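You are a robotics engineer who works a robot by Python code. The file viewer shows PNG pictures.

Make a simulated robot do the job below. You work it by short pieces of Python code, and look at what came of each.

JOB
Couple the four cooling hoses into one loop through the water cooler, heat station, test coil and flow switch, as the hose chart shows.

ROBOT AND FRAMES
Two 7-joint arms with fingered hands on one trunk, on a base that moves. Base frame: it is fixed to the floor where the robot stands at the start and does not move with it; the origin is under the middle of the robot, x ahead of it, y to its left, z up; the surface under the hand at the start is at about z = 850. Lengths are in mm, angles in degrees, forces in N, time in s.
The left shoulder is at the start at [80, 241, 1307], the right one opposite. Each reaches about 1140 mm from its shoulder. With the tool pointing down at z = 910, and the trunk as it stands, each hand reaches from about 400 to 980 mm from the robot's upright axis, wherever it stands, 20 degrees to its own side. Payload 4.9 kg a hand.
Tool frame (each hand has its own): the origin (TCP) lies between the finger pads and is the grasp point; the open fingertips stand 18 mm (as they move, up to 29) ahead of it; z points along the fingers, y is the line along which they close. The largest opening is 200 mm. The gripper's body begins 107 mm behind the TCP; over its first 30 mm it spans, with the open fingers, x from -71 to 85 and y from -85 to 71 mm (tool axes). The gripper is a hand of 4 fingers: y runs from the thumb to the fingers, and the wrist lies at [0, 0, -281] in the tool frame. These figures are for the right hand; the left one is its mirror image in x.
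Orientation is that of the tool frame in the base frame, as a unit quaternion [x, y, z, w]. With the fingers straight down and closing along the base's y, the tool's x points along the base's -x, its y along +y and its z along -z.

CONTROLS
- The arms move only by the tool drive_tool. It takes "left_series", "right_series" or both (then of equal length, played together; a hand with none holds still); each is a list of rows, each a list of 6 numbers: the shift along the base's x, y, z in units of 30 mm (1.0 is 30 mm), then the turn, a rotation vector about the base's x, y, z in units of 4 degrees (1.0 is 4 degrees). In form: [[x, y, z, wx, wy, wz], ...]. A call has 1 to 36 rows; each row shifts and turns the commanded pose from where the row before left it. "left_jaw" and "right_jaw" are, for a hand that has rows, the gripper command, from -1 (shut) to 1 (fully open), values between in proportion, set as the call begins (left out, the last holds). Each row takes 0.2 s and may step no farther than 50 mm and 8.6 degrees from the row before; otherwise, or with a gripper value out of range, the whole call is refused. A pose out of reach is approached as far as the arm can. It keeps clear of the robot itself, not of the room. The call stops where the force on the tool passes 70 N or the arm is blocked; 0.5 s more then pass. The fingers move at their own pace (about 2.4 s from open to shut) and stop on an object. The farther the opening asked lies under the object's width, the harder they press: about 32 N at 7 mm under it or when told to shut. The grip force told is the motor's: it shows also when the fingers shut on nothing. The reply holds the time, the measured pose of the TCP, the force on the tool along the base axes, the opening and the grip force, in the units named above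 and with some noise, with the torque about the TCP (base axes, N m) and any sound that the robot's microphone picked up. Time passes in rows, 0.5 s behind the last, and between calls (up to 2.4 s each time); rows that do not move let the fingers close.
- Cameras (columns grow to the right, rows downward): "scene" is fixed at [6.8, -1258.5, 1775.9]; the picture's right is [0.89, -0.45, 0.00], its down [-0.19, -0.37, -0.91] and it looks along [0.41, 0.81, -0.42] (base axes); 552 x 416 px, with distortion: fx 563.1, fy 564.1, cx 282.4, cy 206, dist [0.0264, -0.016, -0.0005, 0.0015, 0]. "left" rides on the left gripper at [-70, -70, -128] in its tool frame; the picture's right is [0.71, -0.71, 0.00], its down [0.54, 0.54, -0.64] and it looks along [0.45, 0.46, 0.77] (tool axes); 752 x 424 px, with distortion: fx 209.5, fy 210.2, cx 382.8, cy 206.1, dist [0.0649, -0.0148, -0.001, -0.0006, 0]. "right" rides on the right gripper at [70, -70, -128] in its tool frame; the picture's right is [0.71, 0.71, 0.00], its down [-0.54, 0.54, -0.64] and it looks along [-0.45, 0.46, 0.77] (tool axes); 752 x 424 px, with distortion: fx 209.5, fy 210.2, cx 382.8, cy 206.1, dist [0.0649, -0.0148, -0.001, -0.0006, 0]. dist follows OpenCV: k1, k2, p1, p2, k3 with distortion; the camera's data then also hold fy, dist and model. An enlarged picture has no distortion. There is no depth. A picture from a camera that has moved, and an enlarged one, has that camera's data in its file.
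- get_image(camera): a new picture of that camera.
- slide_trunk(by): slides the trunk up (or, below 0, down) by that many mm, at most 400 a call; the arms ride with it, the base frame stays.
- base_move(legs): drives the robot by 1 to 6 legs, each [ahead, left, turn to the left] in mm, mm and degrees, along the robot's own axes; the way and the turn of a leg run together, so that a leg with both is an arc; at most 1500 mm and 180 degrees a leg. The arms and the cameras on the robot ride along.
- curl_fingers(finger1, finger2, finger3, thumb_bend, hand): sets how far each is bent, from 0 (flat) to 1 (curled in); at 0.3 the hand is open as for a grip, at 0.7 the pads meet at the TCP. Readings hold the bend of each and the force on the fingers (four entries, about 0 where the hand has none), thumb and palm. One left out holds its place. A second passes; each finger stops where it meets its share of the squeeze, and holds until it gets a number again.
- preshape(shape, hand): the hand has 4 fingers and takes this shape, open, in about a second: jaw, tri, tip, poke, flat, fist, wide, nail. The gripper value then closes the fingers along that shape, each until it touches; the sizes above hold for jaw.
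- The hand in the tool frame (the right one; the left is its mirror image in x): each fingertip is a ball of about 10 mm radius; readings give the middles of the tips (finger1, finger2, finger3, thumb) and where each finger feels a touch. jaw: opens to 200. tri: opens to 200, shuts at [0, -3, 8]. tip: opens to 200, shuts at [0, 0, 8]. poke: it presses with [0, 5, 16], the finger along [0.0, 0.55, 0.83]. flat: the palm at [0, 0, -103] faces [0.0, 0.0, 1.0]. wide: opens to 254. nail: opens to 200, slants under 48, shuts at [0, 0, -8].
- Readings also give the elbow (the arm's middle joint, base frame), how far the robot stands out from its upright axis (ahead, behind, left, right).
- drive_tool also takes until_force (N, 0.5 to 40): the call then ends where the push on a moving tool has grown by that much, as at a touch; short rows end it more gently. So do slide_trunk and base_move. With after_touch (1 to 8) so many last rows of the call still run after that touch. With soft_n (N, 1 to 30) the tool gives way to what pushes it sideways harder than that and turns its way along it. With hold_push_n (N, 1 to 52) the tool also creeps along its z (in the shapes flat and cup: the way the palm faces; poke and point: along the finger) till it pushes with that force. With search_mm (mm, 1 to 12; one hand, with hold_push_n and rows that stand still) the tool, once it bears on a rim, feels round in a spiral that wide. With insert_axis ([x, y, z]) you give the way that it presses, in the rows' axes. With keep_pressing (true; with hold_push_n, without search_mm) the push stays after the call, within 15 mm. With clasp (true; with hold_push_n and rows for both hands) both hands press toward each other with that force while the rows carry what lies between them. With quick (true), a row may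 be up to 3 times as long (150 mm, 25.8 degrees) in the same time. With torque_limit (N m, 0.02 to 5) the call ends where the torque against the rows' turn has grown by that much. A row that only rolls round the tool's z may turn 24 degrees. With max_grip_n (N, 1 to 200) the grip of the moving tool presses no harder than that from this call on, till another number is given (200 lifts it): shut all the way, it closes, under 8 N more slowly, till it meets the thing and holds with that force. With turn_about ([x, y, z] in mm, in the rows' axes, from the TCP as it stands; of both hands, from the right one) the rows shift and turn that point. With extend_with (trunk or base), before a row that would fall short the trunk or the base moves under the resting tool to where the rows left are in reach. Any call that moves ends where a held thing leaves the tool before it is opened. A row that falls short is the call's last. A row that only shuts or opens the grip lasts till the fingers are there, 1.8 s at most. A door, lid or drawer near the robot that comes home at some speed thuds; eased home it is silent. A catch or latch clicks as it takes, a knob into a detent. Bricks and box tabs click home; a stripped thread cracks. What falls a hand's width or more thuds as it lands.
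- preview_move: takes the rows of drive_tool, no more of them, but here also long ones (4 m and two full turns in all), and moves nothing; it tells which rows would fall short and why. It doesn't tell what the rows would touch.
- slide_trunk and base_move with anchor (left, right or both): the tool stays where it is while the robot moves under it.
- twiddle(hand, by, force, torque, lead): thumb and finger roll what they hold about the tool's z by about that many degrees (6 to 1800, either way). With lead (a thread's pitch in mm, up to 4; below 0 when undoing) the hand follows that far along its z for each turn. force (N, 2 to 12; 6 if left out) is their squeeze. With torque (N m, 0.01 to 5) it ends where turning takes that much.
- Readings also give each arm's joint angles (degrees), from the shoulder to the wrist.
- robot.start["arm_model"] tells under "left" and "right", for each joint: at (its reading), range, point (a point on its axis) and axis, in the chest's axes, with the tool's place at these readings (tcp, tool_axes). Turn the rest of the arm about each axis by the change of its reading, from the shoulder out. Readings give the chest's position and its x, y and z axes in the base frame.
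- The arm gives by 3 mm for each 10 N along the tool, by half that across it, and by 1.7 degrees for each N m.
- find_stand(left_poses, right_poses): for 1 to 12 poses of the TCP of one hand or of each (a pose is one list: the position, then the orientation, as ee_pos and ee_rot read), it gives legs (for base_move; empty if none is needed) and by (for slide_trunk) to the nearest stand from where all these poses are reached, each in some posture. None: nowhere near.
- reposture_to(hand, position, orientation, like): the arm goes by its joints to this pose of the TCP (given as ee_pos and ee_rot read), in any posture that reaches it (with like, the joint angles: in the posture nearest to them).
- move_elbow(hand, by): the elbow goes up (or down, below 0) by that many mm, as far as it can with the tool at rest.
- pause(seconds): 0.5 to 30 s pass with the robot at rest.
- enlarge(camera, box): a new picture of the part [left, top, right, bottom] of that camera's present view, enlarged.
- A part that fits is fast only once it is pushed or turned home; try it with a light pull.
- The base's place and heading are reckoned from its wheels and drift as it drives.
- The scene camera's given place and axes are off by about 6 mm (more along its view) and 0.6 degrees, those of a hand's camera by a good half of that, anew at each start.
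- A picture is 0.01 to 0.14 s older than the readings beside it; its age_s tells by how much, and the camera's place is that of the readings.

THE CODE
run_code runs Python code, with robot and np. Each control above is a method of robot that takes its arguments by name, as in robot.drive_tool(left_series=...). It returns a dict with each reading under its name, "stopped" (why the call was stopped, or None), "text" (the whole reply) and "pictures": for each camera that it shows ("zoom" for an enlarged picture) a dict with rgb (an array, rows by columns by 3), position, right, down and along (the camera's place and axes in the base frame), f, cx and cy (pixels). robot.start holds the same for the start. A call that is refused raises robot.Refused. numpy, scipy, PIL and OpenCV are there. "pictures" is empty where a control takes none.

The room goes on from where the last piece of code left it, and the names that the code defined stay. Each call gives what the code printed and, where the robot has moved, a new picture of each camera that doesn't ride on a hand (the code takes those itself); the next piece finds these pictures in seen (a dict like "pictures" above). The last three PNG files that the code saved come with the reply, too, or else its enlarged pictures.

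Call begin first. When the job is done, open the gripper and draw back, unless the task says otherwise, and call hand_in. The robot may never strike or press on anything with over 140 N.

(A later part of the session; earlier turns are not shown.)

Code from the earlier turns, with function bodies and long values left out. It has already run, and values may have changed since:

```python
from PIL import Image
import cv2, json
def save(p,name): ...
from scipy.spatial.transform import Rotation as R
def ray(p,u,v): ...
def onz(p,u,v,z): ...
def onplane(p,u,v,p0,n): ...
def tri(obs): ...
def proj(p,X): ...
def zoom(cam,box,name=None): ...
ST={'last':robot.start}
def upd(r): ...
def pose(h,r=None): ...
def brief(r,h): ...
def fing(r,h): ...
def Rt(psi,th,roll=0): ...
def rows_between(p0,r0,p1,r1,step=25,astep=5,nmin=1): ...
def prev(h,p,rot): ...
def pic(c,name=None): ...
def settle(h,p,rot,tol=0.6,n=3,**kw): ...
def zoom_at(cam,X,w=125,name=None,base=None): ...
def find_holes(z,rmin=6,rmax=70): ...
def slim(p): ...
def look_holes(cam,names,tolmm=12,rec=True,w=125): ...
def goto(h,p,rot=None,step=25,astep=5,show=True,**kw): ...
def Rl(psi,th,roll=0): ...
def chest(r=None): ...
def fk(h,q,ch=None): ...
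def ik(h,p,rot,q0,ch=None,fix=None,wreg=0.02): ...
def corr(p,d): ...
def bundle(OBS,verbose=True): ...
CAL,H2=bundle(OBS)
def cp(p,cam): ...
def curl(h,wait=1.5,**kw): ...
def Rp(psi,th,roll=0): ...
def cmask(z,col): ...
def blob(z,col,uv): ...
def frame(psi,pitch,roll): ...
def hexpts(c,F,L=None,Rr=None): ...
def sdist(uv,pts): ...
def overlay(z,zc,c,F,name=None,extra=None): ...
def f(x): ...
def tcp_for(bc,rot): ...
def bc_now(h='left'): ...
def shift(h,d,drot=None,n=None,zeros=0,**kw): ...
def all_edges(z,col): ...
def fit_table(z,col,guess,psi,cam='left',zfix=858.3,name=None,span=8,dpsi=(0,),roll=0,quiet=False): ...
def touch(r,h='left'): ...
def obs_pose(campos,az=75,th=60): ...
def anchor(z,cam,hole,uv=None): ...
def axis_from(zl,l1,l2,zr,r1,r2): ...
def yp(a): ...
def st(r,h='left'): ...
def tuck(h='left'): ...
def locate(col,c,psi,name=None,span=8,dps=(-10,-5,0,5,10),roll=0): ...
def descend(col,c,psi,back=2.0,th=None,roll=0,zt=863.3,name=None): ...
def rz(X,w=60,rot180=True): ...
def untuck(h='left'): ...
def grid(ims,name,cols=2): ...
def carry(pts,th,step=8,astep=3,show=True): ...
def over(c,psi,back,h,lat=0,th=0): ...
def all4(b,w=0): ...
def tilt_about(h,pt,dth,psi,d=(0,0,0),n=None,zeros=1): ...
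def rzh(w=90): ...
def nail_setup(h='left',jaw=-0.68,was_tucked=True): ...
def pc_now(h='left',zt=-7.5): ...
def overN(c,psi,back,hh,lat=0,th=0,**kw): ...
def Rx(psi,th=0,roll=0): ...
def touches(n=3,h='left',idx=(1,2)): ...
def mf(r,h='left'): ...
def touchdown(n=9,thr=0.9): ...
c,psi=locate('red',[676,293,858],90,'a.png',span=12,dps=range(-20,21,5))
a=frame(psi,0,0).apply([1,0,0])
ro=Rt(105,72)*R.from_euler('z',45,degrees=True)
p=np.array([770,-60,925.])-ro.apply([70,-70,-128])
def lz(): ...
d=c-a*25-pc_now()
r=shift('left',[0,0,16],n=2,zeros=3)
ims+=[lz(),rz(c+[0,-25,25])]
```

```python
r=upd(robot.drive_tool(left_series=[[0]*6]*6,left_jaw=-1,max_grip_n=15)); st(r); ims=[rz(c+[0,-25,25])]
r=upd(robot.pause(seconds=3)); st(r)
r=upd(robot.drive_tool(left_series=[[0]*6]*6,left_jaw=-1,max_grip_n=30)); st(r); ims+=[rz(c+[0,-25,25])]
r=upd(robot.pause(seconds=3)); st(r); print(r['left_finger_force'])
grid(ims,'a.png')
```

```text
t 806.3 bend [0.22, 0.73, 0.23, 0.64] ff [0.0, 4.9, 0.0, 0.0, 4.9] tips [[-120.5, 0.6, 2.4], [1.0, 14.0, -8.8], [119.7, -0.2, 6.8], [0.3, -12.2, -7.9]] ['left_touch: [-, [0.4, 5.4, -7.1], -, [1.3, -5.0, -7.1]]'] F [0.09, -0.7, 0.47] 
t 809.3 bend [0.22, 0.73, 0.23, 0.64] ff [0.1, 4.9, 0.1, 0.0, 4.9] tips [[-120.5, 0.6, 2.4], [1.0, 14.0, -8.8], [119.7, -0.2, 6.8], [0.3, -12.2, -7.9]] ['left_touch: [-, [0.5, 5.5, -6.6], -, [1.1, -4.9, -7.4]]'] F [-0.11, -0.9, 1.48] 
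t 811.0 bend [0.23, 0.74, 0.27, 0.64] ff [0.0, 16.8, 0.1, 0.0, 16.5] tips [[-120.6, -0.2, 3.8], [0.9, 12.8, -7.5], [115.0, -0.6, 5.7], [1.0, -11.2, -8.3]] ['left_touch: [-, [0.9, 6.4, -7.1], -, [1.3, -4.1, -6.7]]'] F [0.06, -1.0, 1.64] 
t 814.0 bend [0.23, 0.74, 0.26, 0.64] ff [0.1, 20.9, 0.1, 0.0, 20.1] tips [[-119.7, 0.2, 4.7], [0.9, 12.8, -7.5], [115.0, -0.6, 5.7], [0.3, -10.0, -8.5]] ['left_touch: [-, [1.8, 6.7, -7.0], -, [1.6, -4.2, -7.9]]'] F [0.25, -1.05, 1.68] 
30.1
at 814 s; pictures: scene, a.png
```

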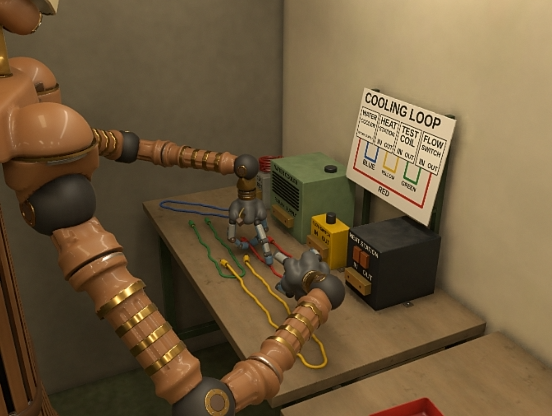

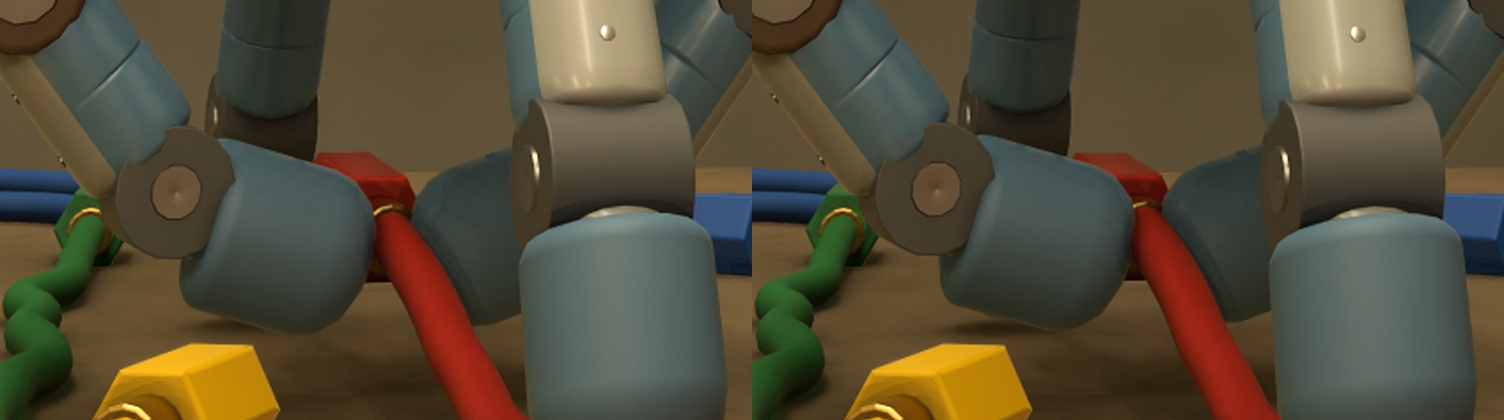

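```python
r=upd(robot.drive_tool(left_series=[[0]*6]*4,left_jaw=-1,max_grip_n=5))
r=shift('left',[0,0,-12],n=4,zeros=1); r=upd(robot.drive_tool(left_series=[[0]*6]*6,left_jaw=-0.76)); r=shift('left',[0,0,50]); r=upd(robot.pause(seconds=1.5)); st(r)
r=overN(c,psi,20,60,-20); r=upd(robot.pause(seconds=0.5))
c,psi=locate('red',c,psi,'a.png',span=8); a=frame(psi,0,0).apply([1,0,0])
def trace(p,cam,col,start,dirn,length=200,step=6,zc=854.3,z=None):
    """follow a hose lying on the table from start along dirn"""
    z=z or p; zc_=cp(z,cam); m=cmask(z,col).astype(np.float32)
    P=[np.r_[start[:2],zc]]; d=np.array(dirn,float); 
    for i in range(int(length/step)):
        n=np.array([-d[1],d[0],0]); q=P[-1]+d*step; offs=np.arange(-9,9.1,0.5)
        uv=proj(zc_,q+offs[:,None]*n)
        if (uv<0).any() or (uv[:,0]>m.shape[1]-1).any() or (uv[:,1]>m.shape[0]-1).any(): break
        w=cv2.remap(m,uv[:,0:1].astype(np.float32),uv[:,1:2].astype(np.float32),cv2.INTER_LINEAR)[:,0]
        if w.sum()<6: break
        q=q+n*(w@offs/w.sum()); nd=(q-P[-1])/np.linalg.norm(q-P[-1]); d=0.4*d+0.6*nd if i else d; d/=np.linalg.norm(d); P.append(q)
    return np.array(P)
r=overN(c,psi,20,70,-20); r=upd(robot.pause(seconds=0.5))
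z=zoom_at('left',c-a*95,w=330,name='b.png')
P=trace(None,'left','red',c-a*30,-a,z=z); print(P[:,:2])
```

```text
t 823.2 bend [0.0, 0.71, 0.0, 0.6] ff [0.1, 0.0, 0.1, 0.0, 0.0] tips [[-145.4, 0.0, -12.6], [0.5, 21.7, -7.8], [145.1, 0.2, -13.2], [0.7, -21.5, -7.7]] [] F [0.05, 0.22, 0.06] 
plug red [675.9 299.2 858.2] psi 97.9 medres 0.27 n 45 cost 5.8
[[680.  269.5]
 [681.6 263.7]
 [682.3 257.7]
 [683.1 251.8]
 [683.8 245.8]
 [684.2 239.8]
 [684.6 233.8]
 [685.1 227.9]
 [685.9 221.9]
 [686.5 215.9]
 [687.  210. ]
 [687.2 203.9]
 [687.9 198. ]
 [689.  192. ]
 [690.5 186.2]
 [692.1 180.4]
 [693.7 174.6]
 [695.1 168.8]
 [696.4 162.9]]
at 826 s; pictures: scene, a.png, b.png
```

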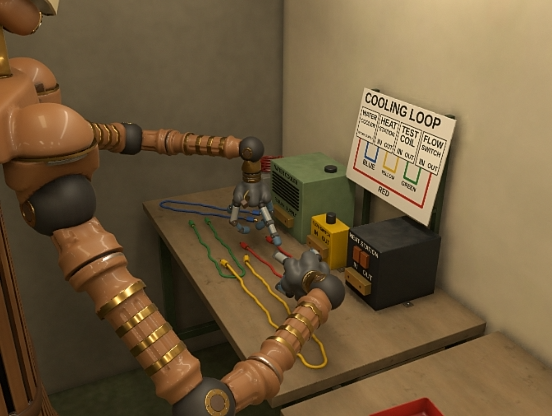

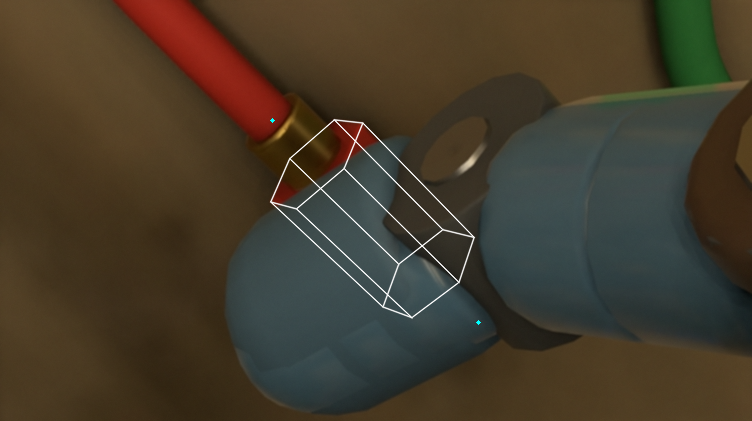

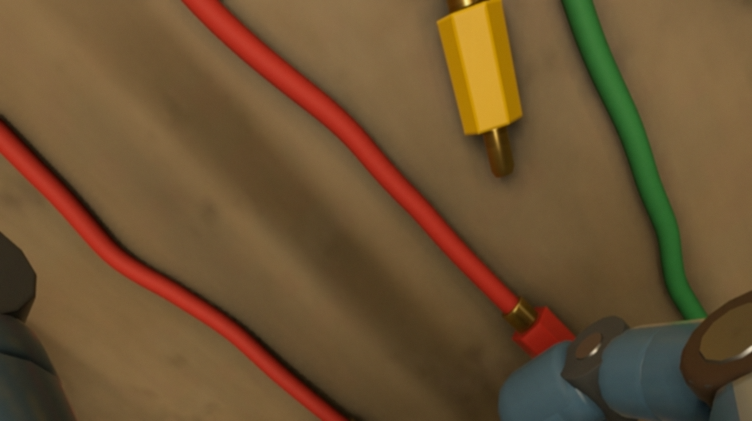

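```python
q=np.array([692.1,180.4,858.]); ph=101
r=goto('right',[640,-170,990],pose('right')[1],show=False)
r=upd(robot.drive_tool(left_series=[[0]*6]*3,left_jaw=-0.8))
r=overN(q,ph,0,25,-2); r=upd(robot.pause(seconds=0.5)); ims=[lz()]
d=q+[2,0,0]-pc_now(); r=shift('left',[d[0],d[1],d[2]+7],zeros=2); print(pc_now(),mf(r))
r=upd(robot.drive_tool(left_series=[[0]*6]*14,hold_push_n=3)); print(pc_now(),mf(r)); ims+=[lz()]
r=upd(robot.drive_tool(left_series=[[0]*6]*8,hold_push_n=3,left_jaw=-1,max_grip_n=5)); st(r); print(pc_now()); ims+=[lz(),rz(q+[0,0,12])]
r=shift('left',[0,0,16],n=2,zeros=3); st(r); ims+=[lz(),rz(q+[0,0,25])]
grid(ims,'a.png')
```

```text
[694.  181.8 866.7] [ 0.2  0.  -0.2]
[693.5 182.2 859.1] [-0.3  0.3  1.6]
t 838.0 bend [0.16, 0.74, 0.12, 0.65] ff [4.0, 0.0, 3.1, 0.0, 0.1] tips [[-130.6, 0.0, -2.3], [-0.1, 12.3, -7.1], [133.6, 0.9, -3.0], [0.6, -9.6, -7.9]] ['left_touch: [[-130.8, 0.3, 6.1], -, [133.4, -0.1, 4.9], -]'] F [0.23, 0.02, 5.11] 
[694.  181.1 863.3]
t 840.2 bend [0.22, 0.74, 0.16, 0.65] ff [0.0, 0.1, 0.0, 0.0, 0.0] tips [[-121.0, 0.0, 3.8], [-0.1, 12.3, -7.1], [128.1, -0.1, -1.0], [0.6, -9.6, -7.9]] [] F [0.07, 0.08, -0.21]
at 840 s; pictures: scene, a.png
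```

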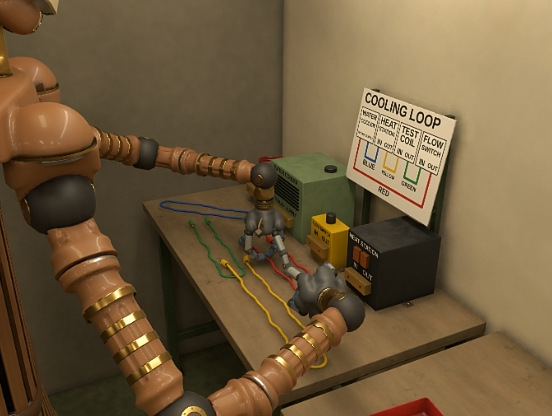

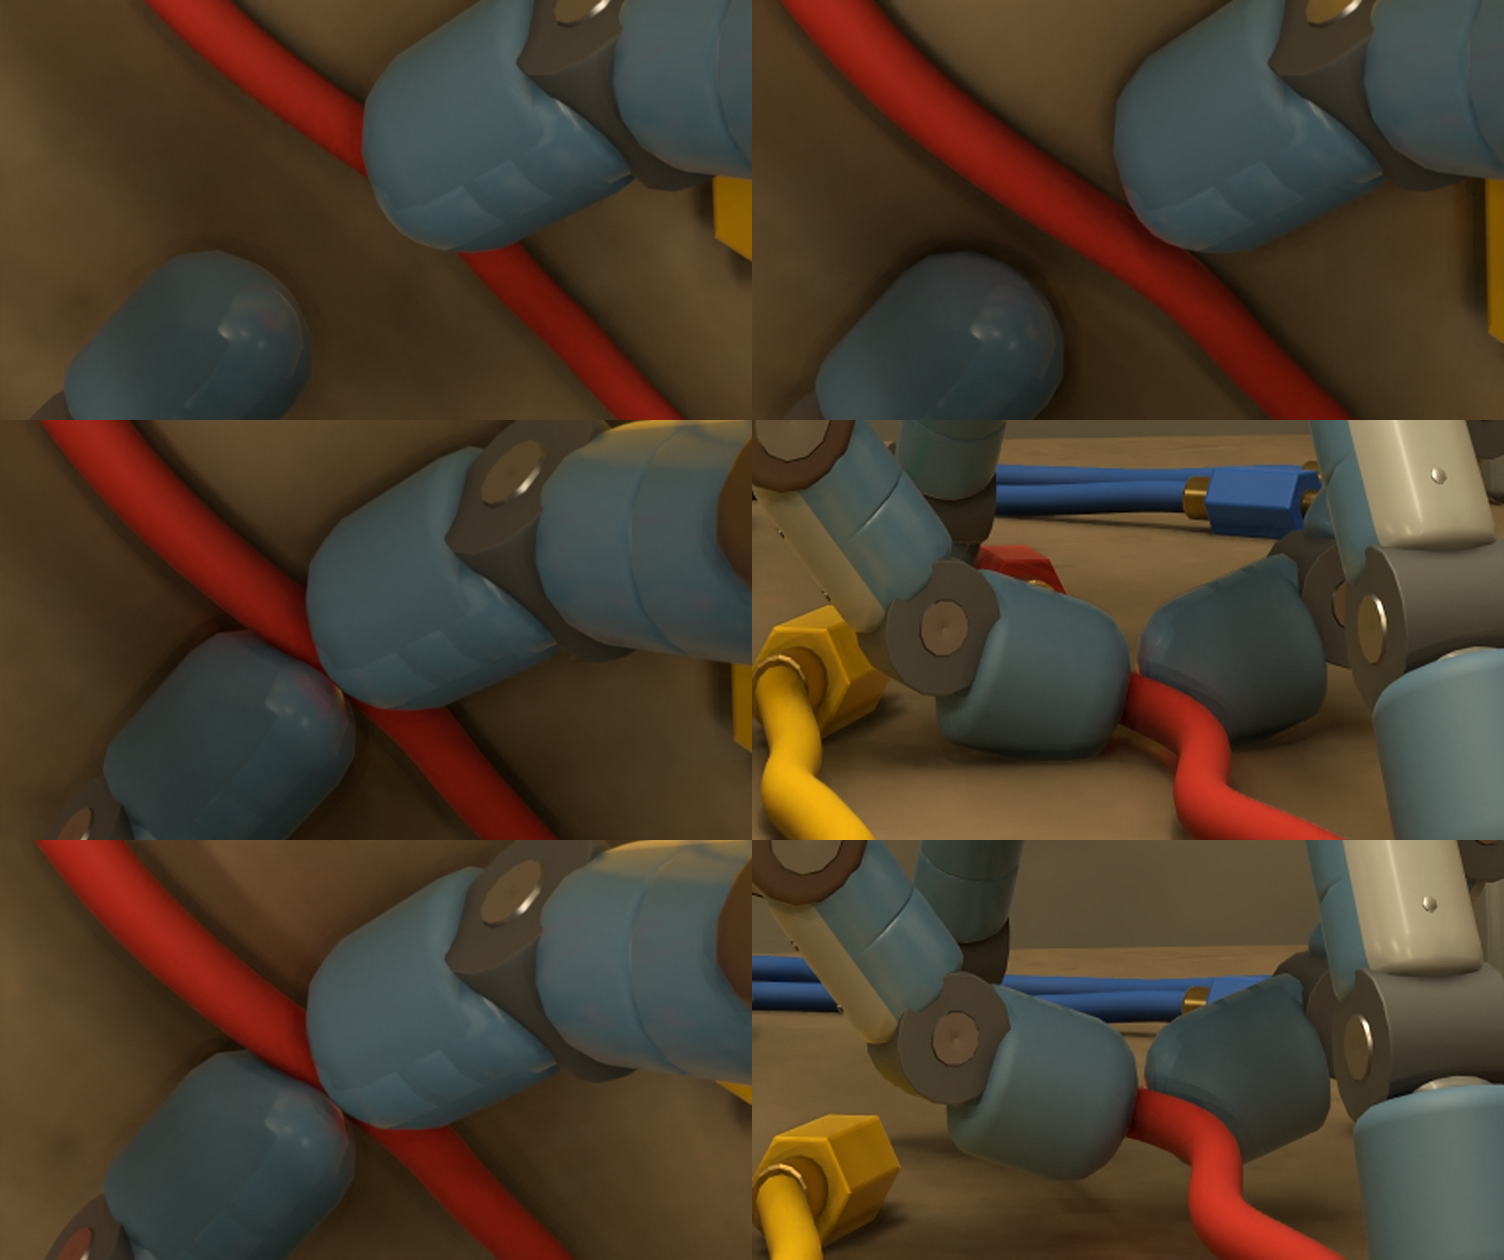

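```python
r=upd(robot.drive_tool(left_series=[[0]*6]*8,left_jaw=-1,max_grip_n=15)); st(r); print(r['left_finger_force']); ims=[rz(q+[0,0,25])]
r=shift('left',[0,0,25],n=4,zeros=3); st(r); ims+=[rz(q+[0,0,50])]
grid(ims,'a.png'); zoom('scene',[215,200,305,275],'b.png')
```

```text
t 842.3 bend [0.26, 0.74, 0.18, 0.65] ff [0.0, 0.0, 0.0, 0.0, 0.0] tips [[-116.1, 0.6, 5.7], [0.4, 10.3, -8.5], [125.9, 0.0, 2.0], [-0.1, -8.6, -8.0]] [] F [0.28, -0.26, -0.31] 
14.6
t 844.2 bend [0.26, 0.74, 0.18, 0.65] ff [0.0, 0.1, 0.0, 0.0, 0.1] tips [[-116.1, 0.6, 5.7], [0.4, 10.3, -8.5], [125.9, 0.0, 2.0], [-0.1, -8.6, -8.0]] [] F [-0.03, 0.46, -0.09]
at 844 s; pictures: scene, a.png, b.png
```

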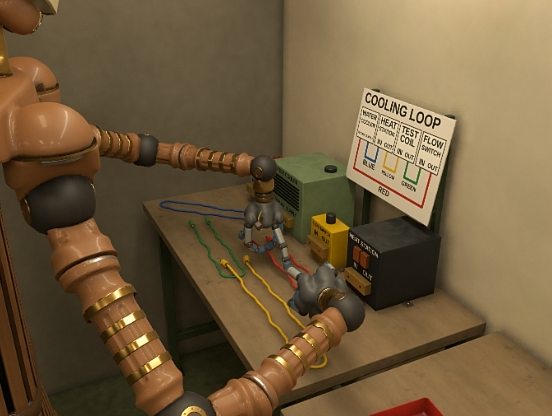

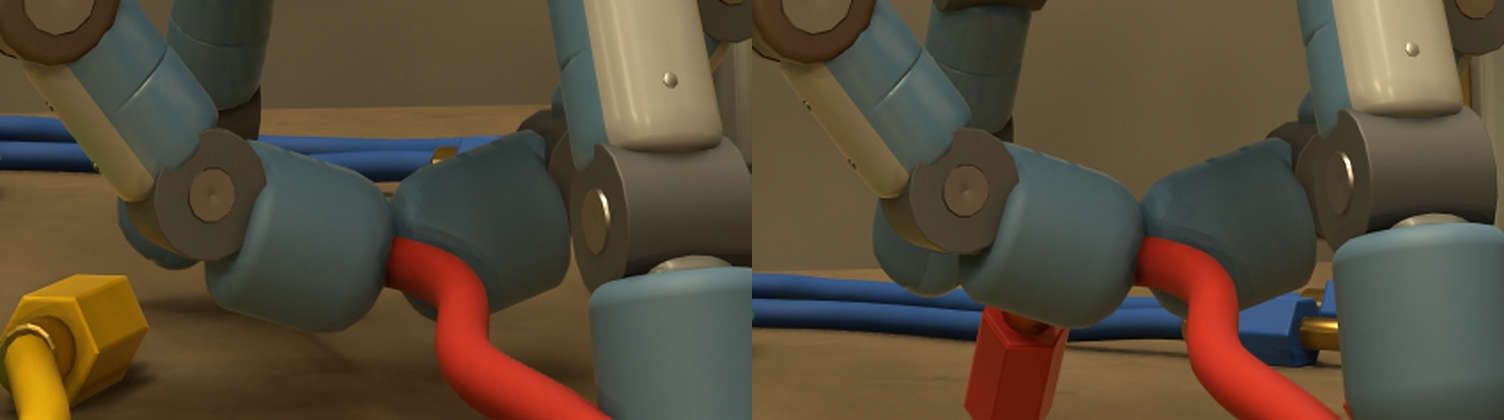

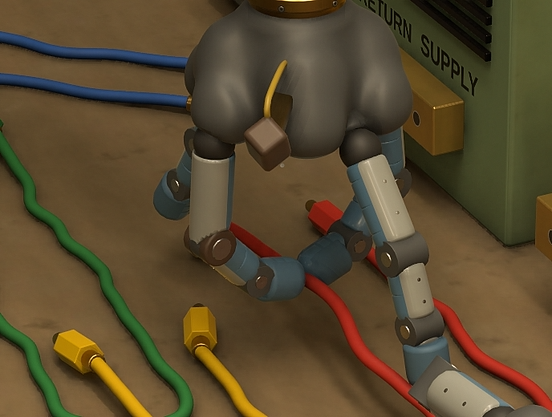

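```python
r=curl('left',1.5,finger1=0.0,finger3=0.0); st(r); print(r['left_finger_force'])
r=shift('left',[0,0,25],n=4,zeros=3); st(r); print(pc_now())
r=goto('right',[500,-130,1000],Rt(60,72)*R.from_euler('z',45,degrees=True),show=False)
ZR=zoom_at('right',pc_now()+a*70,w=130,name='a.png'); ZL=zoom('left',[330,150,580,290],'b.png')
```

```text
t 847.0 bend [0.03, 0.74, 0.02, 0.65] ff [0.1, 0.0, 0.0, 0.0, 0.1] tips [[-139.9, 0.4, -10.5], [0.4, 10.3, -8.5], [139.6, 0.1, -10.1], [-0.1, -8.6, -8.0]] [] F [0.09, 0.14, -0.42] 
0.0
t 848.9 bend [0.03, 0.74, 0.02, 0.65] ff [0.1, 0.0, 0.0, 0.0, 0.0] tips [[-139.9, 0.4, -10.5], [0.4, 10.3, -8.5], [139.6, 0.1, -10.1], [-0.1, -8.6, -8.0]] [] F [-0.07, -0.03, -0.23] 
[695.9 182.2 925.3]
at 851 s; pictures: scene, a.png, b.png
```

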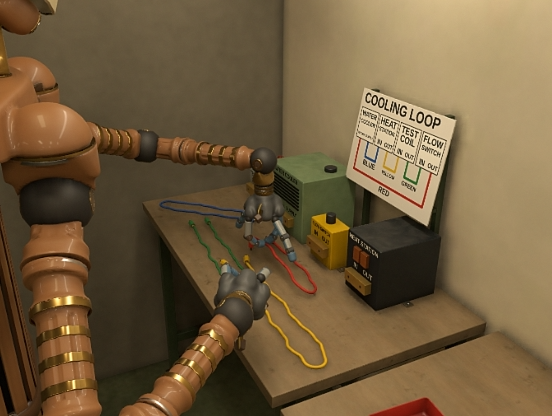

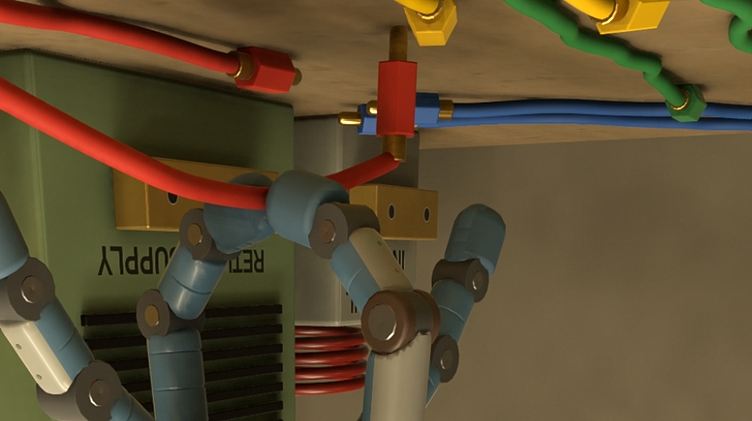

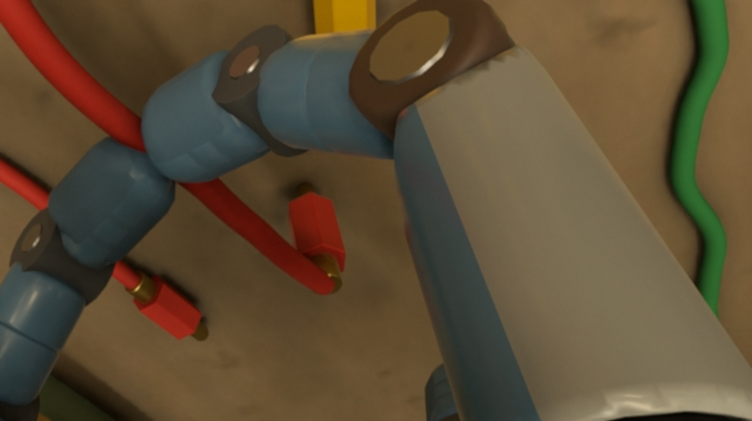

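```python
r=shift('left',[18,10,0],n=4,zeros=3)
r=shift('left',[0,0,-12],n=3)
r=shift('left',[2,-35,-25],n=8,zeros=1); r=shift('left',[0,-10,-21],n=6,zeros=2); print(pc_now(),mf(r))
r=upd(robot.preshape(shape='nail',hand='left')) if False else None
r=shift('left',[0,0,8],zeros=1)
r=curl('left',0.5,finger2=0.6,thumb_bend=0.6); st(r); print(pc_now())
r=shift('left',[0,0,100])
r=goto('right',[600,-250,1050],Rt(70,30),show=False)
r=goto('left',[640,330,1080],Rl(60,0),show=False)
zoom('scene',[170,190,380,380],'a.png'); pic('left','b.png')
```

```text
[711.8 146.9 867.2] [ 0.  -0.1 -0.2]
t 860.8 bend [0.03, 0.61, 0.02, 0.59] ff [0.0, 2.4, 0.0, 0.0, 0.0] tips [[-139.9, 0.4, -10.5], [-0.8, 32.9, 7.8], [139.6, 0.1, -10.1], [0.0, -28.6, 2.7]] ['left_touch: [-, [0.5, 31.3, 19.7], -, -]'] F [-0.22, -0.35, 0.57] 
[712.5 146.4 876.9]
at 868 s; pictures: scene, a.png, b.png
```

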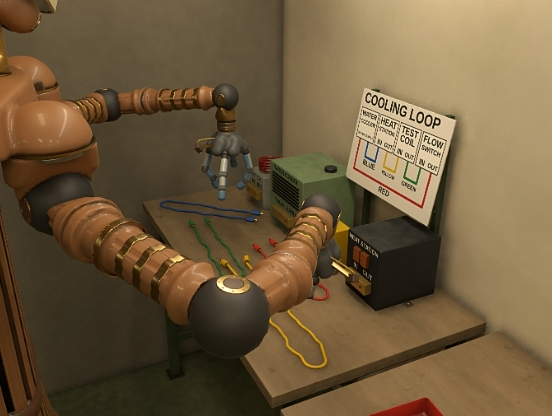

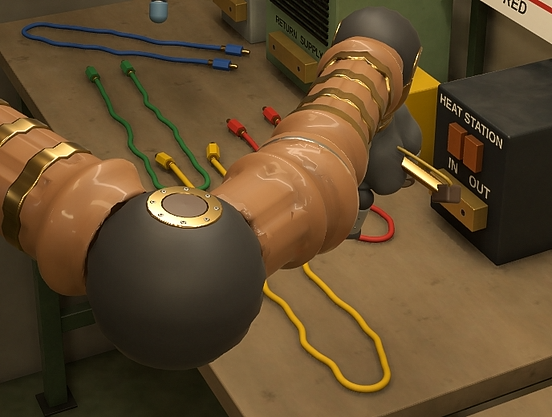

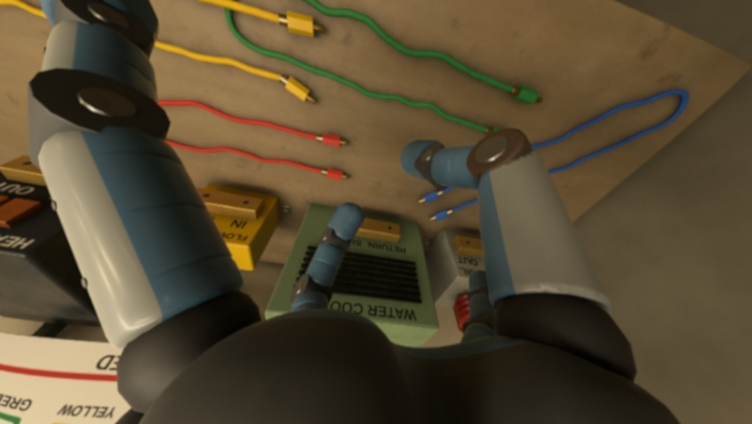

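```python
def tablemap(p,cam,name=None,xr=(420,900),yr=(-420,840),s=1.0,zt=854.):
    pc=cp(p,cam) if cam in CAL else p
    xs=np.arange(xr[1],xr[0],-1/s); ys=np.arange(yr[1],yr[0],-1/s); X,Y=np.meshgrid(xs,ys,indexing='ij')
    W=np.c_[X.ravel(),Y.ravel(),np.full(X.size,zt)]; uv=proj(pc,W); d=W-pc['position']
    bad=(d@pc['along'])/np.linalg.norm(d,axis=1)<0.42; uv[bad]=-10
    im=cv2.remap(np.asarray(p['rgb']).astype(np.uint8),uv[:,0].reshape(X.shape).astype(np.float32),uv[:,1].reshape(X.shape).astype(np.float32),cv2.INTER_LINEAR)
    for x in range(int(np.ceil(xr[0]/100))*100,xr[1],100):
        v=int((xr[1]-x)*s); cv2.line(im,(0,v),(im.shape[1],v),(200,200,200),1); cv2.putText(im,str(x),(2,v-2),0,0.45,(255,255,255),1)
    for y in range(int(np.ceil(yr[0]/100))*100,yr[1],100):
        u=int((yr[1]-y)*s); cv2.line(im,(u,0),(u,im.shape[0]),(200,200,200),1); cv2.putText(im,str(y),(u+2,12),0,0.45,(255,255,255),1)
    if name: Image.fromarray(im).save(name)
    return im
tuck()
r=goto('right',[630,0,1020],Rt(90,0))
r=upd(robot.preshape(shape='wide',hand='right')); r=upd(robot.pause(seconds=3)); fing(r,'right')
PR=pic('right','b.png'); tablemap(PR,'right','a.png',xr=(440,860),yr=(-400,500),s=1.3)
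```

```text
fingers bend [0.62, 0.84, 0.62, 1.0] ff [0.1, 0.0, 0.1, 0.0, 0.0, 0.0] tips [[-29.4, 0.1, 9.1], [0.9, -1.5, -27.6], [30.1, 0.1, 8.2], [0.5, 35.1, -52.3]] w 61.6
goto right pos [ 628.2   -0.9 1021.3] err [-1.8 -0.9  1.3] aerr [-0.1  0.1  0. ] F [-1.0, -0.5, -0.3] stop None elbow [500.4, -391.0, 1394.8] J [24.6, 96.7, -101.8, 104.2, 93.4, -76.9, -101.4] []
wide bend [0.12, 0.12, 0.11, 0.0] ff [0.0, 0.0, 0.1, 0.0, 0.0, 0.1] tips [[137.3, -0.1, -9.2], [0.0, 137.3, -9.1], [-138.0, 0.0, -8.7], [-0.4, -136.0, -12.1]] w 253.2
at 889 s; pictures: scene, b.png, a.png
```

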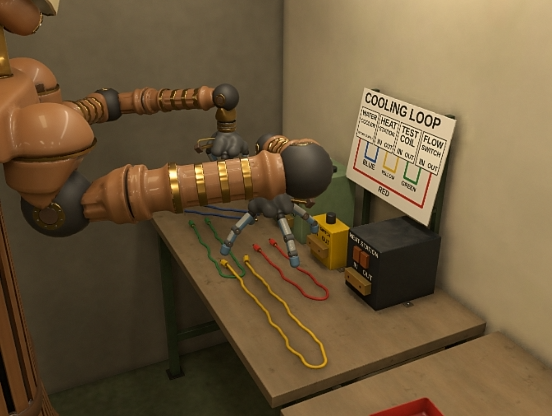

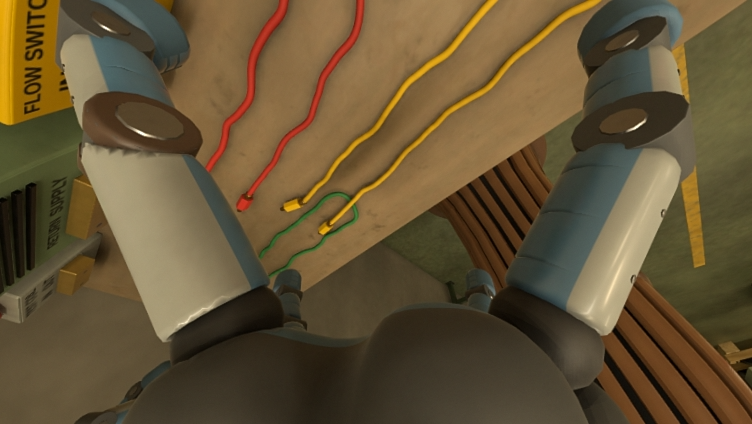

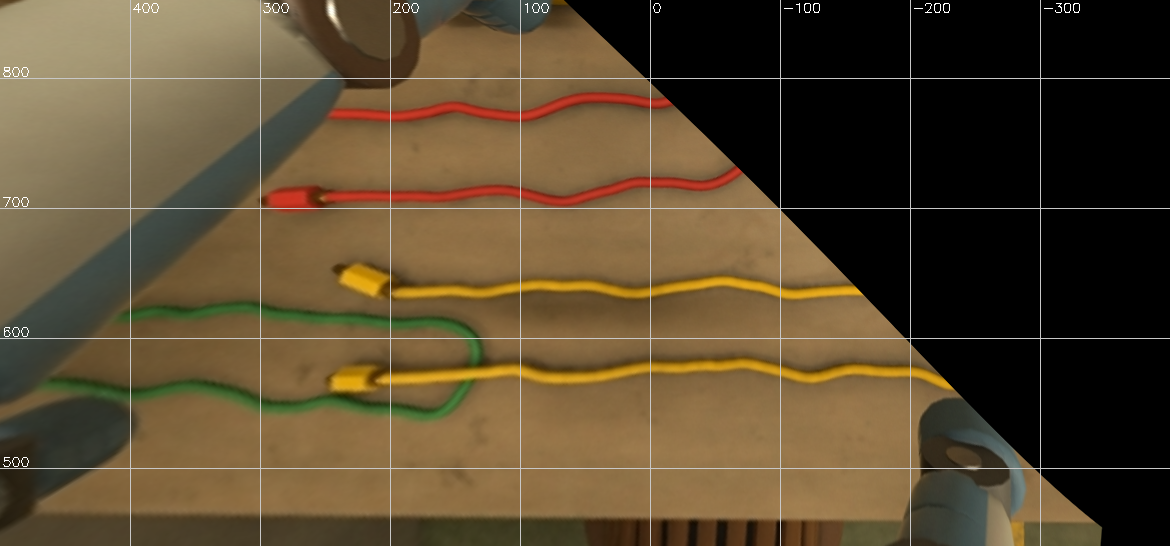

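```python
def Rn(h,psi,th=0,roll=0): return (Rt if h=='right' else Rl)(psi,th,roll)
def nail_goto(h,q,ph,hh,th=0,**kw):
    rot=Rn(h,ph,th); return goto(h,np.r_[q[:2],850+hh]-rot.apply([0,0,-7.5]),rot,show=False,**kw)
def dt(h,n,**kw):
    kw2={ (h+'_jaw' if k=='jaw' else k):v for k,v in kw.items()}
    return upd(robot.drive_tool(**{h+'_series':[[0]*6]*n},**kw2))
def hose_point(h,col,q,ph,name=None):
    """refine the hose's place near q from the hand camera"""
    d=frame(ph,0,0).apply([1,0,0]); n=np.array([-d[1],d[0],0]); z=zoom_at(h,np.r_[q[:2],854.3],w=200,name=name); zc_=cp(z,h); m=cmask(z,col).astype(np.float32)
    out=[]
    for s in (-8,-4,0,4,8):
        offs=np.arange(-18,18.1,0.5); uv=proj(zc_,np.r_[q[:2],854.3]+d*s+offs[:,None]*n).astype(np.float32)
        w=cv2.remap(m,uv[:,0:1],uv[:,1:2],cv2.INTER_LINEAR)[:,0]
        if 12<w.sum()<30: out.append((s,w@offs/w.sum(),w.sum()*0.5))
    print('hose',np.round(out,1).tolist())
    if not out: return None
    return np.r_[q[:2],854.3]+n*np.mean([o[1] for o in out])
def nail_pick(h,q,ph):
    r=nail_goto(h,q,ph,30); r=upd(robot.pause(seconds=0.5))
    d=np.r_[q[:2],866]-pc_now(h); r=shift(h,d,zeros=2); print('pre',pc_now(h),mf(r,h))
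    for i in range(3):
        r=dt(h,10,hold_push_n=3); print('press',pc_now(h),mf(r,h))
        if mf(r,h)[2]>1.3: break
    r=dt(h,8,hold_push_n=3,jaw=-1,max_grip_n=5); st(r,h)
    r=shift(h,[0,0,16],n=2,zeros=2); r=dt(h,6,jaw=-1,max_grip_n=15); st(r,h); return r
r=upd(robot.preshape(shape='nail',hand='right')); r=dt('right',1,jaw=-0.78); r=upd(robot.pause(seconds=2)); st(r,'right')
q=np.array([635,8,854.]); ph=78
r=nail_goto('right',q+[0,45,0],ph,50); r=upd(robot.pause(seconds=0.5))
q=hose_point('right','yellow',q,90,'b.png'); print(q)
r=nail_pick('right',q,ph)
zoom('right',[320,150,445,220],'a.png')
```

```text
t 895.2 bend [0.0, 0.71, 0.0, 0.6] ff [0.1, 0.1, 0.1, 0.1, 0.1] tips [[145.8, -0.3, -13.1], [0.1, 21.4, -8.2], [-146.0, -0.1, -13.1], [-0.2, -20.8, -8.8]] [] F [0.06, 0.05, -0.09] 
hose [[-8.0, -1.9, 7.7], [-4.0, -1.4, 7.6], [0.0, -1.0, 7.5], [4.0, -0.9, 7.8], [8.0, -1.0, 7.6]]
[636.2   8.  854.3]
pre [634.6   7.6 866. ] [ 0.1 -0.1 -0.1]
press [635.3   6.3 858.5] [ 0.1 -0.1  1.2]
press [634.8   7.9 859.7] [0.1 0.3 3. ]
t 907.0 bend [0.12, 0.74, 0.14, 0.65] ff [3.5, 0.1, 3.5, 0.0, 0.1] tips [[135.3, 0.5, -3.9], [0.1, 11.8, -7.2], [-132.4, 0.0, -2.7], [0.0, -9.5, -7.4]] ['right_touch: [[134.7, 0.9, 4.6], -, [-132.3, 0.3, 4.3], -]'] F [0.0, 0.05, 4.27] 
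t 910.0 bend [0.27, 0.74, 0.26, 0.65] ff [0.0, 0.1, 0.1, 0.0, 0.0] tips [[115.2, -0.8, 6.6], [-0.3, 11.3, -7.4], [-115.3, -0.3, 6.2], [0.0, -8.6, -8.7]] [] F [0.01, 0.09, -0.23]
at 910 s; pictures: scene, b.png, a.png
```

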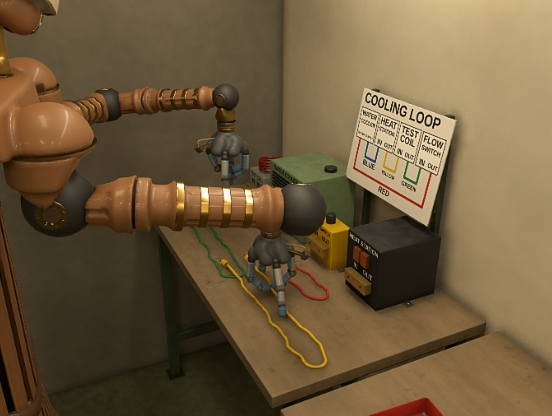

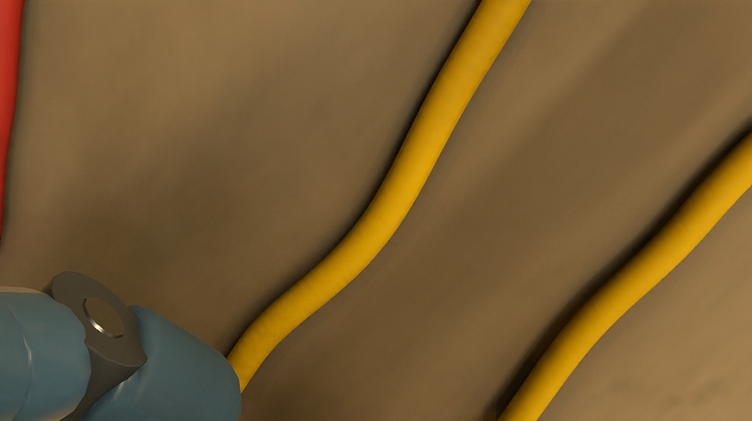

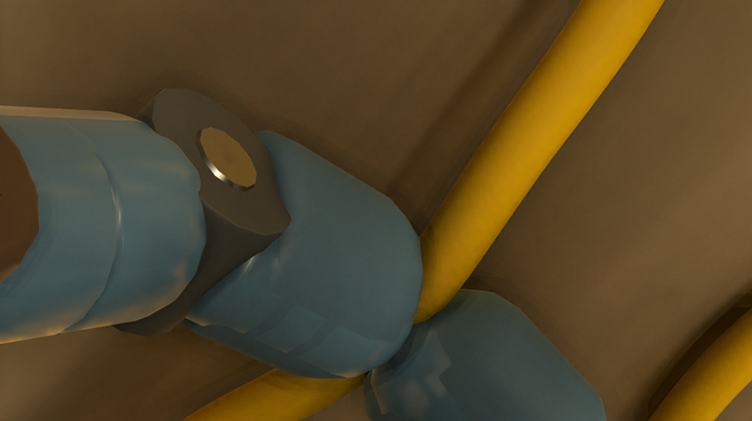

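```python
r=shift('right',[0,0,25],n=3); r=curl('right',0.5,finger1=0.0,finger3=0.3)
r=nail_goto('right',q,88,100,th=10,step=10,astep=3); r=upd(robot.pause(seconds=1.5)); st(r,'right')
r=goto('left',tcp_for([650,330,960],Rp(90,0)),Rp(90,0)); r=upd(robot.pause(seconds=0.5))
PL=pic('left','b.png'); ZL=zoom_at('left',[640,200,880],w=200,name='a.png'); zoom('scene',[205,215,305,300],'c.png')
```

```text
t 916.1 bend [0.1, 0.75, 0.29, 0.65] ff [0.0, 0.0, 0.1, 0.0, 0.0] tips [[138.5, 0.4, -9.6], [-0.2, 9.8, -8.3], [-110.6, 0.0, 7.8], [0.1, -7.8, -7.1]] [] F [0.29, 0.05, 0.17] stopped (right hand): the force on the tool passed its limit at 85 N (the readings are from after the stop); the commanded pose is now the measured one
goto left pos [648.9 330.3 967.2] err [-1.1  0.3 -0.8] aerr [-0.1  0.1  0.3] F [-0.1, 0.4, 0.0] stop None elbow [330.7, 601.1, 1269.5] J [60.5, 78.7, -94.4, 106.7, 77.8, -88.9, -42.9] []
at 920 s; hardest force stop 85 N; pictures: scene, b.png, a.png, c.png
```

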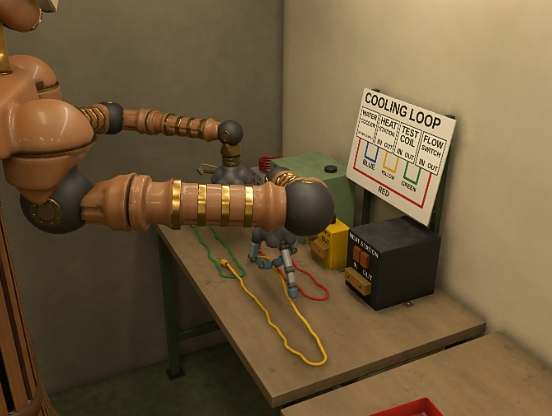

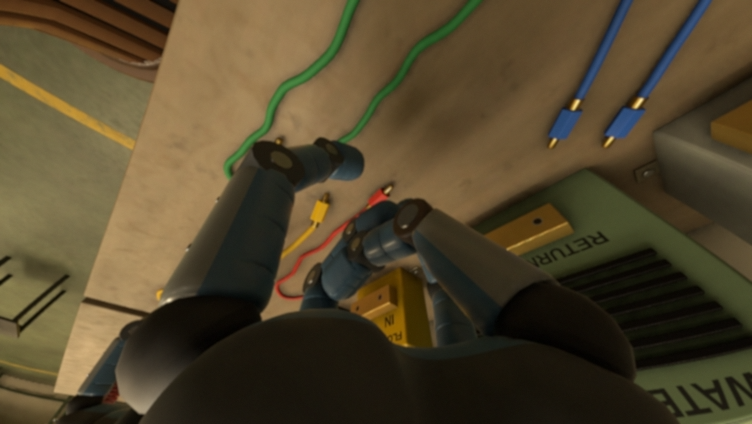

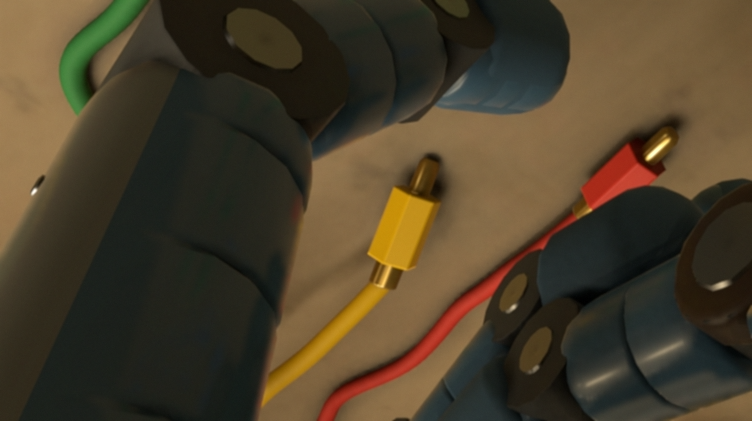

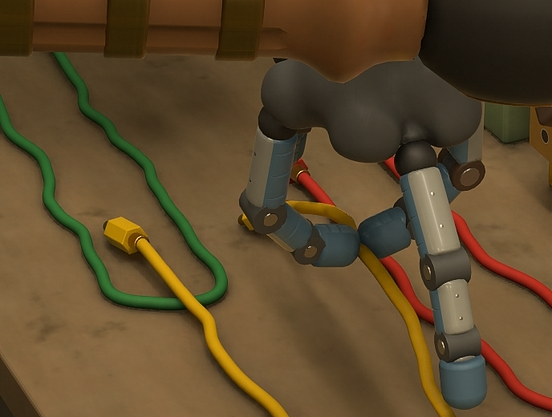

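```python
zoom('right',[320,150,445,220],'a.png'); pic('right','b.png'); zoom('scene',[245,240,290,280],'c.png')
print(ST['last']['text'])
```

```text
t: 920.3
left_ee_pos: [648.9, 330.4, 967.2]
left_ee_rot: [1.0, 0.003, -0.001, 0.001]
left_ft_force: [0.0, -0.6, 0.1]
left_mean force: [0.25, -0.19, 0.0]
left_ft_torque: [-0.01, 0.03, 0.02]
left_gripper_width: 64.4
left_finger_force: 0.1
left_shape: fingers
left_bend: [0.62, 0.86, 0.62, 1.0]
left_finger forces: [0.0, 0.0, 0.0, 0.0, 0.1, 0.0]
left_fingertips: [[-29.4, 0.1, 9.1], [-0.1, -6.0, -31.7], [30.1, 0.1, 8.2], [-0.9, 35.2, -56.0]]
left_joint angles: [60.5, 78.7, -94.4, 106.7, 77.8, -88.9, -42.9]
left_elbow: [330.7, 601.1, 1269.5]
right_ee_pos: [637.9, 10.6, 943.5]
right_ee_rot: [-0.691, 0.718, 0.061, 0.06]
right_ft_force: [0.8, 0.6, -0.9]
right_mean force: [0.09, -0.14, -0.42]
right_ft_torque: [0.01, 0.04, 0.02]
right_gripper_width: 124.1
right_finger_force: 0.1
right_shape: fingers
right_bend: [0.1, 0.75, 0.29, 0.65]
right_finger forces: [0.0, 0.0, 0.1, 0.0, 0.0, 0.0]
right_fingertips: [[138.5, 0.4, -9.6], [-0.2, 9.8, -8.3], [-110.6, 0.0, 7.8], [0.1, -7.8, -7.1]]
right_joint angles: [27.9, 87.9, -105.5, 102.7, 86.7, -65.7, -102.9]
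right_elbow: [495.2, -415.1, 1329.1]
trunk travel left (down, up): [-375.0, 465.0]
robot x, y, heading: [2.6, -0.8, -0.2]
stands out: [732.0, 300.0, 687.0, 491.0]
chest position: [7.6, 1.2, 1358.4]
chest axes: [[1.0, 0.0, -0.005], [0.0, 1.0, -0.0012], [0.005, 0.0012, 1.0]]
stops so far: 1, the hardest at 85 N
at 920 s; pictures: a.png, b.png, c.png
```

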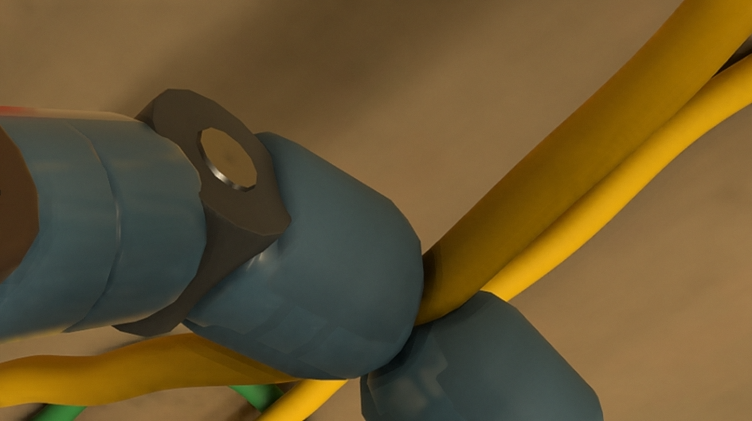

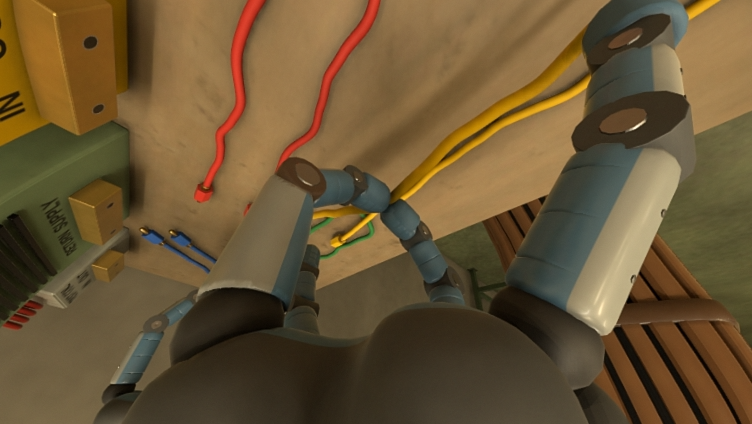

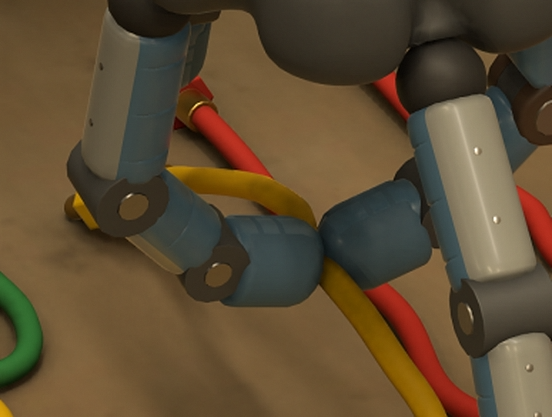

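```python
r=dt('right',5,jaw=-1,max_grip_n=5); st(r,'right'); print(r['right_shape'],r['right_finger_force'])
r=shift('right',[0,0,30],n=5,zeros=5); st(r,'right')
r=goto('left',tcp_for([600,300,960],Rp(45,0)),Rp(45,0),show=False); r=upd(robot.pause(seconds=0.5)); print(r['stopped'])
PL=pic('left','b.png'); ZL=zoom_at('left',[650,195,875],w=125,name='a.png')
```

```text
t 921.8 bend [0.18, 0.74, 0.22, 0.65] ff [0.0, 0.0, 0.1, 0.0, 0.0] tips [[128.2, -0.3, 0.9], [-0.1, 11.0, -6.7], [-120.6, -0.2, 3.3], [0.1, -10.3, -6.6]] [] F [-0.19, -0.17, -0.78] 
nail 5.0
t 924.0 bend [0.22, 0.74, 0.23, 0.65] ff [0.0, 0.0, 0.0, 0.1, 0.0] tips [[122.1, 0.1, 4.4], [-0.1, 11.0, -6.7], [-120.6, -0.2, 3.3], [0.1, -10.3, -6.6]] [] F [-0.01, -0.31, -0.53] 
None
at 927 s; pictures: scene, b.png, a.png
```

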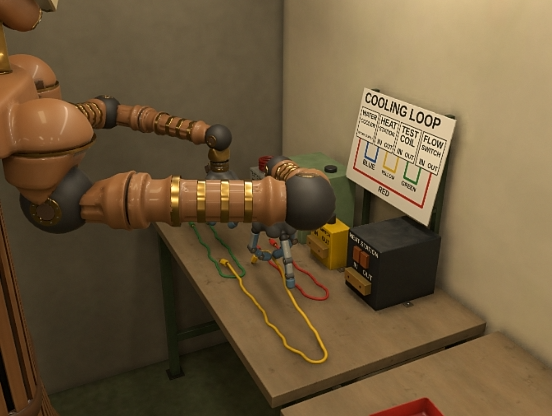

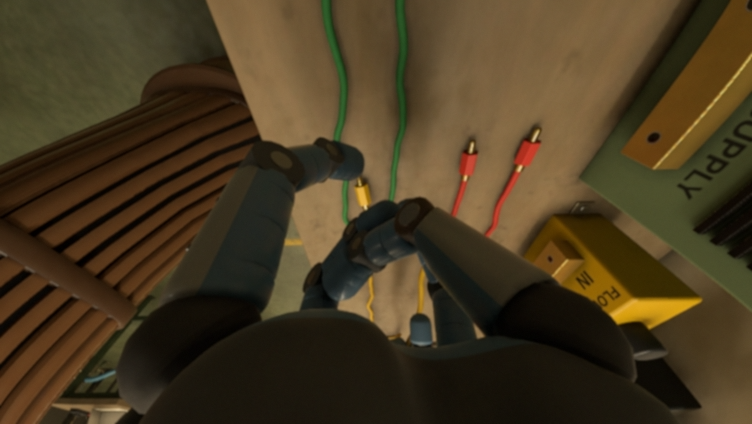

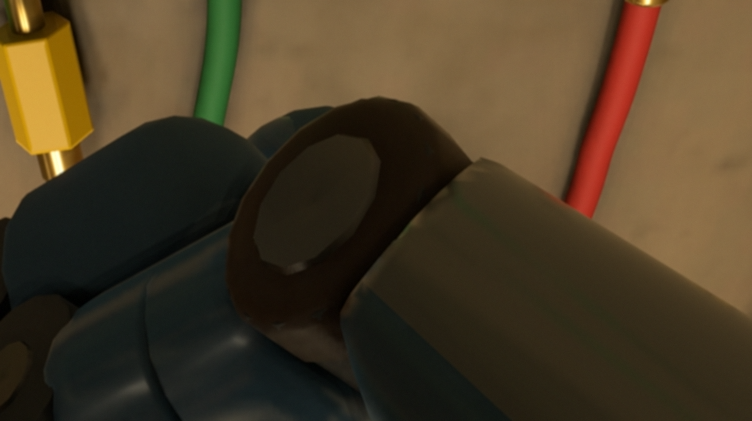

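```python
rot=Rp(90,-10); print(prev('left',tcp_for([680,200,950],rot),rot))
r=goto('left',tcp_for([680,215,950],rot),rot); r=upd(robot.pause(seconds=0.5)); print(r['stopped'])
PL=pic('left','b.png'); ZL=zoom_at('left',[650,185,875],w=125,name='a.png')
```

```text
every row is in reach
left fingertips at the last pose, as now bent (base frame): [[650.0, 199.0, 948.0], [680.0, 213.0, 987.0], [710.0, 199.0, 949.0], [681.0, 177.0, 1018.0]]
goto left pos [681.9 215.  957.2] err [ 1.9 -1.4 -0.7] aerr [0.  0.  0.5] F [0.4, -0.6, -0.4] stop None elbow [380.6, 554.7, 1235.9] J [51.9, 74.3, -91.6, 101.8, 80.5, -83.8, -40.0] []
None
at 930 s; pictures: scene, b.png, a.png
```

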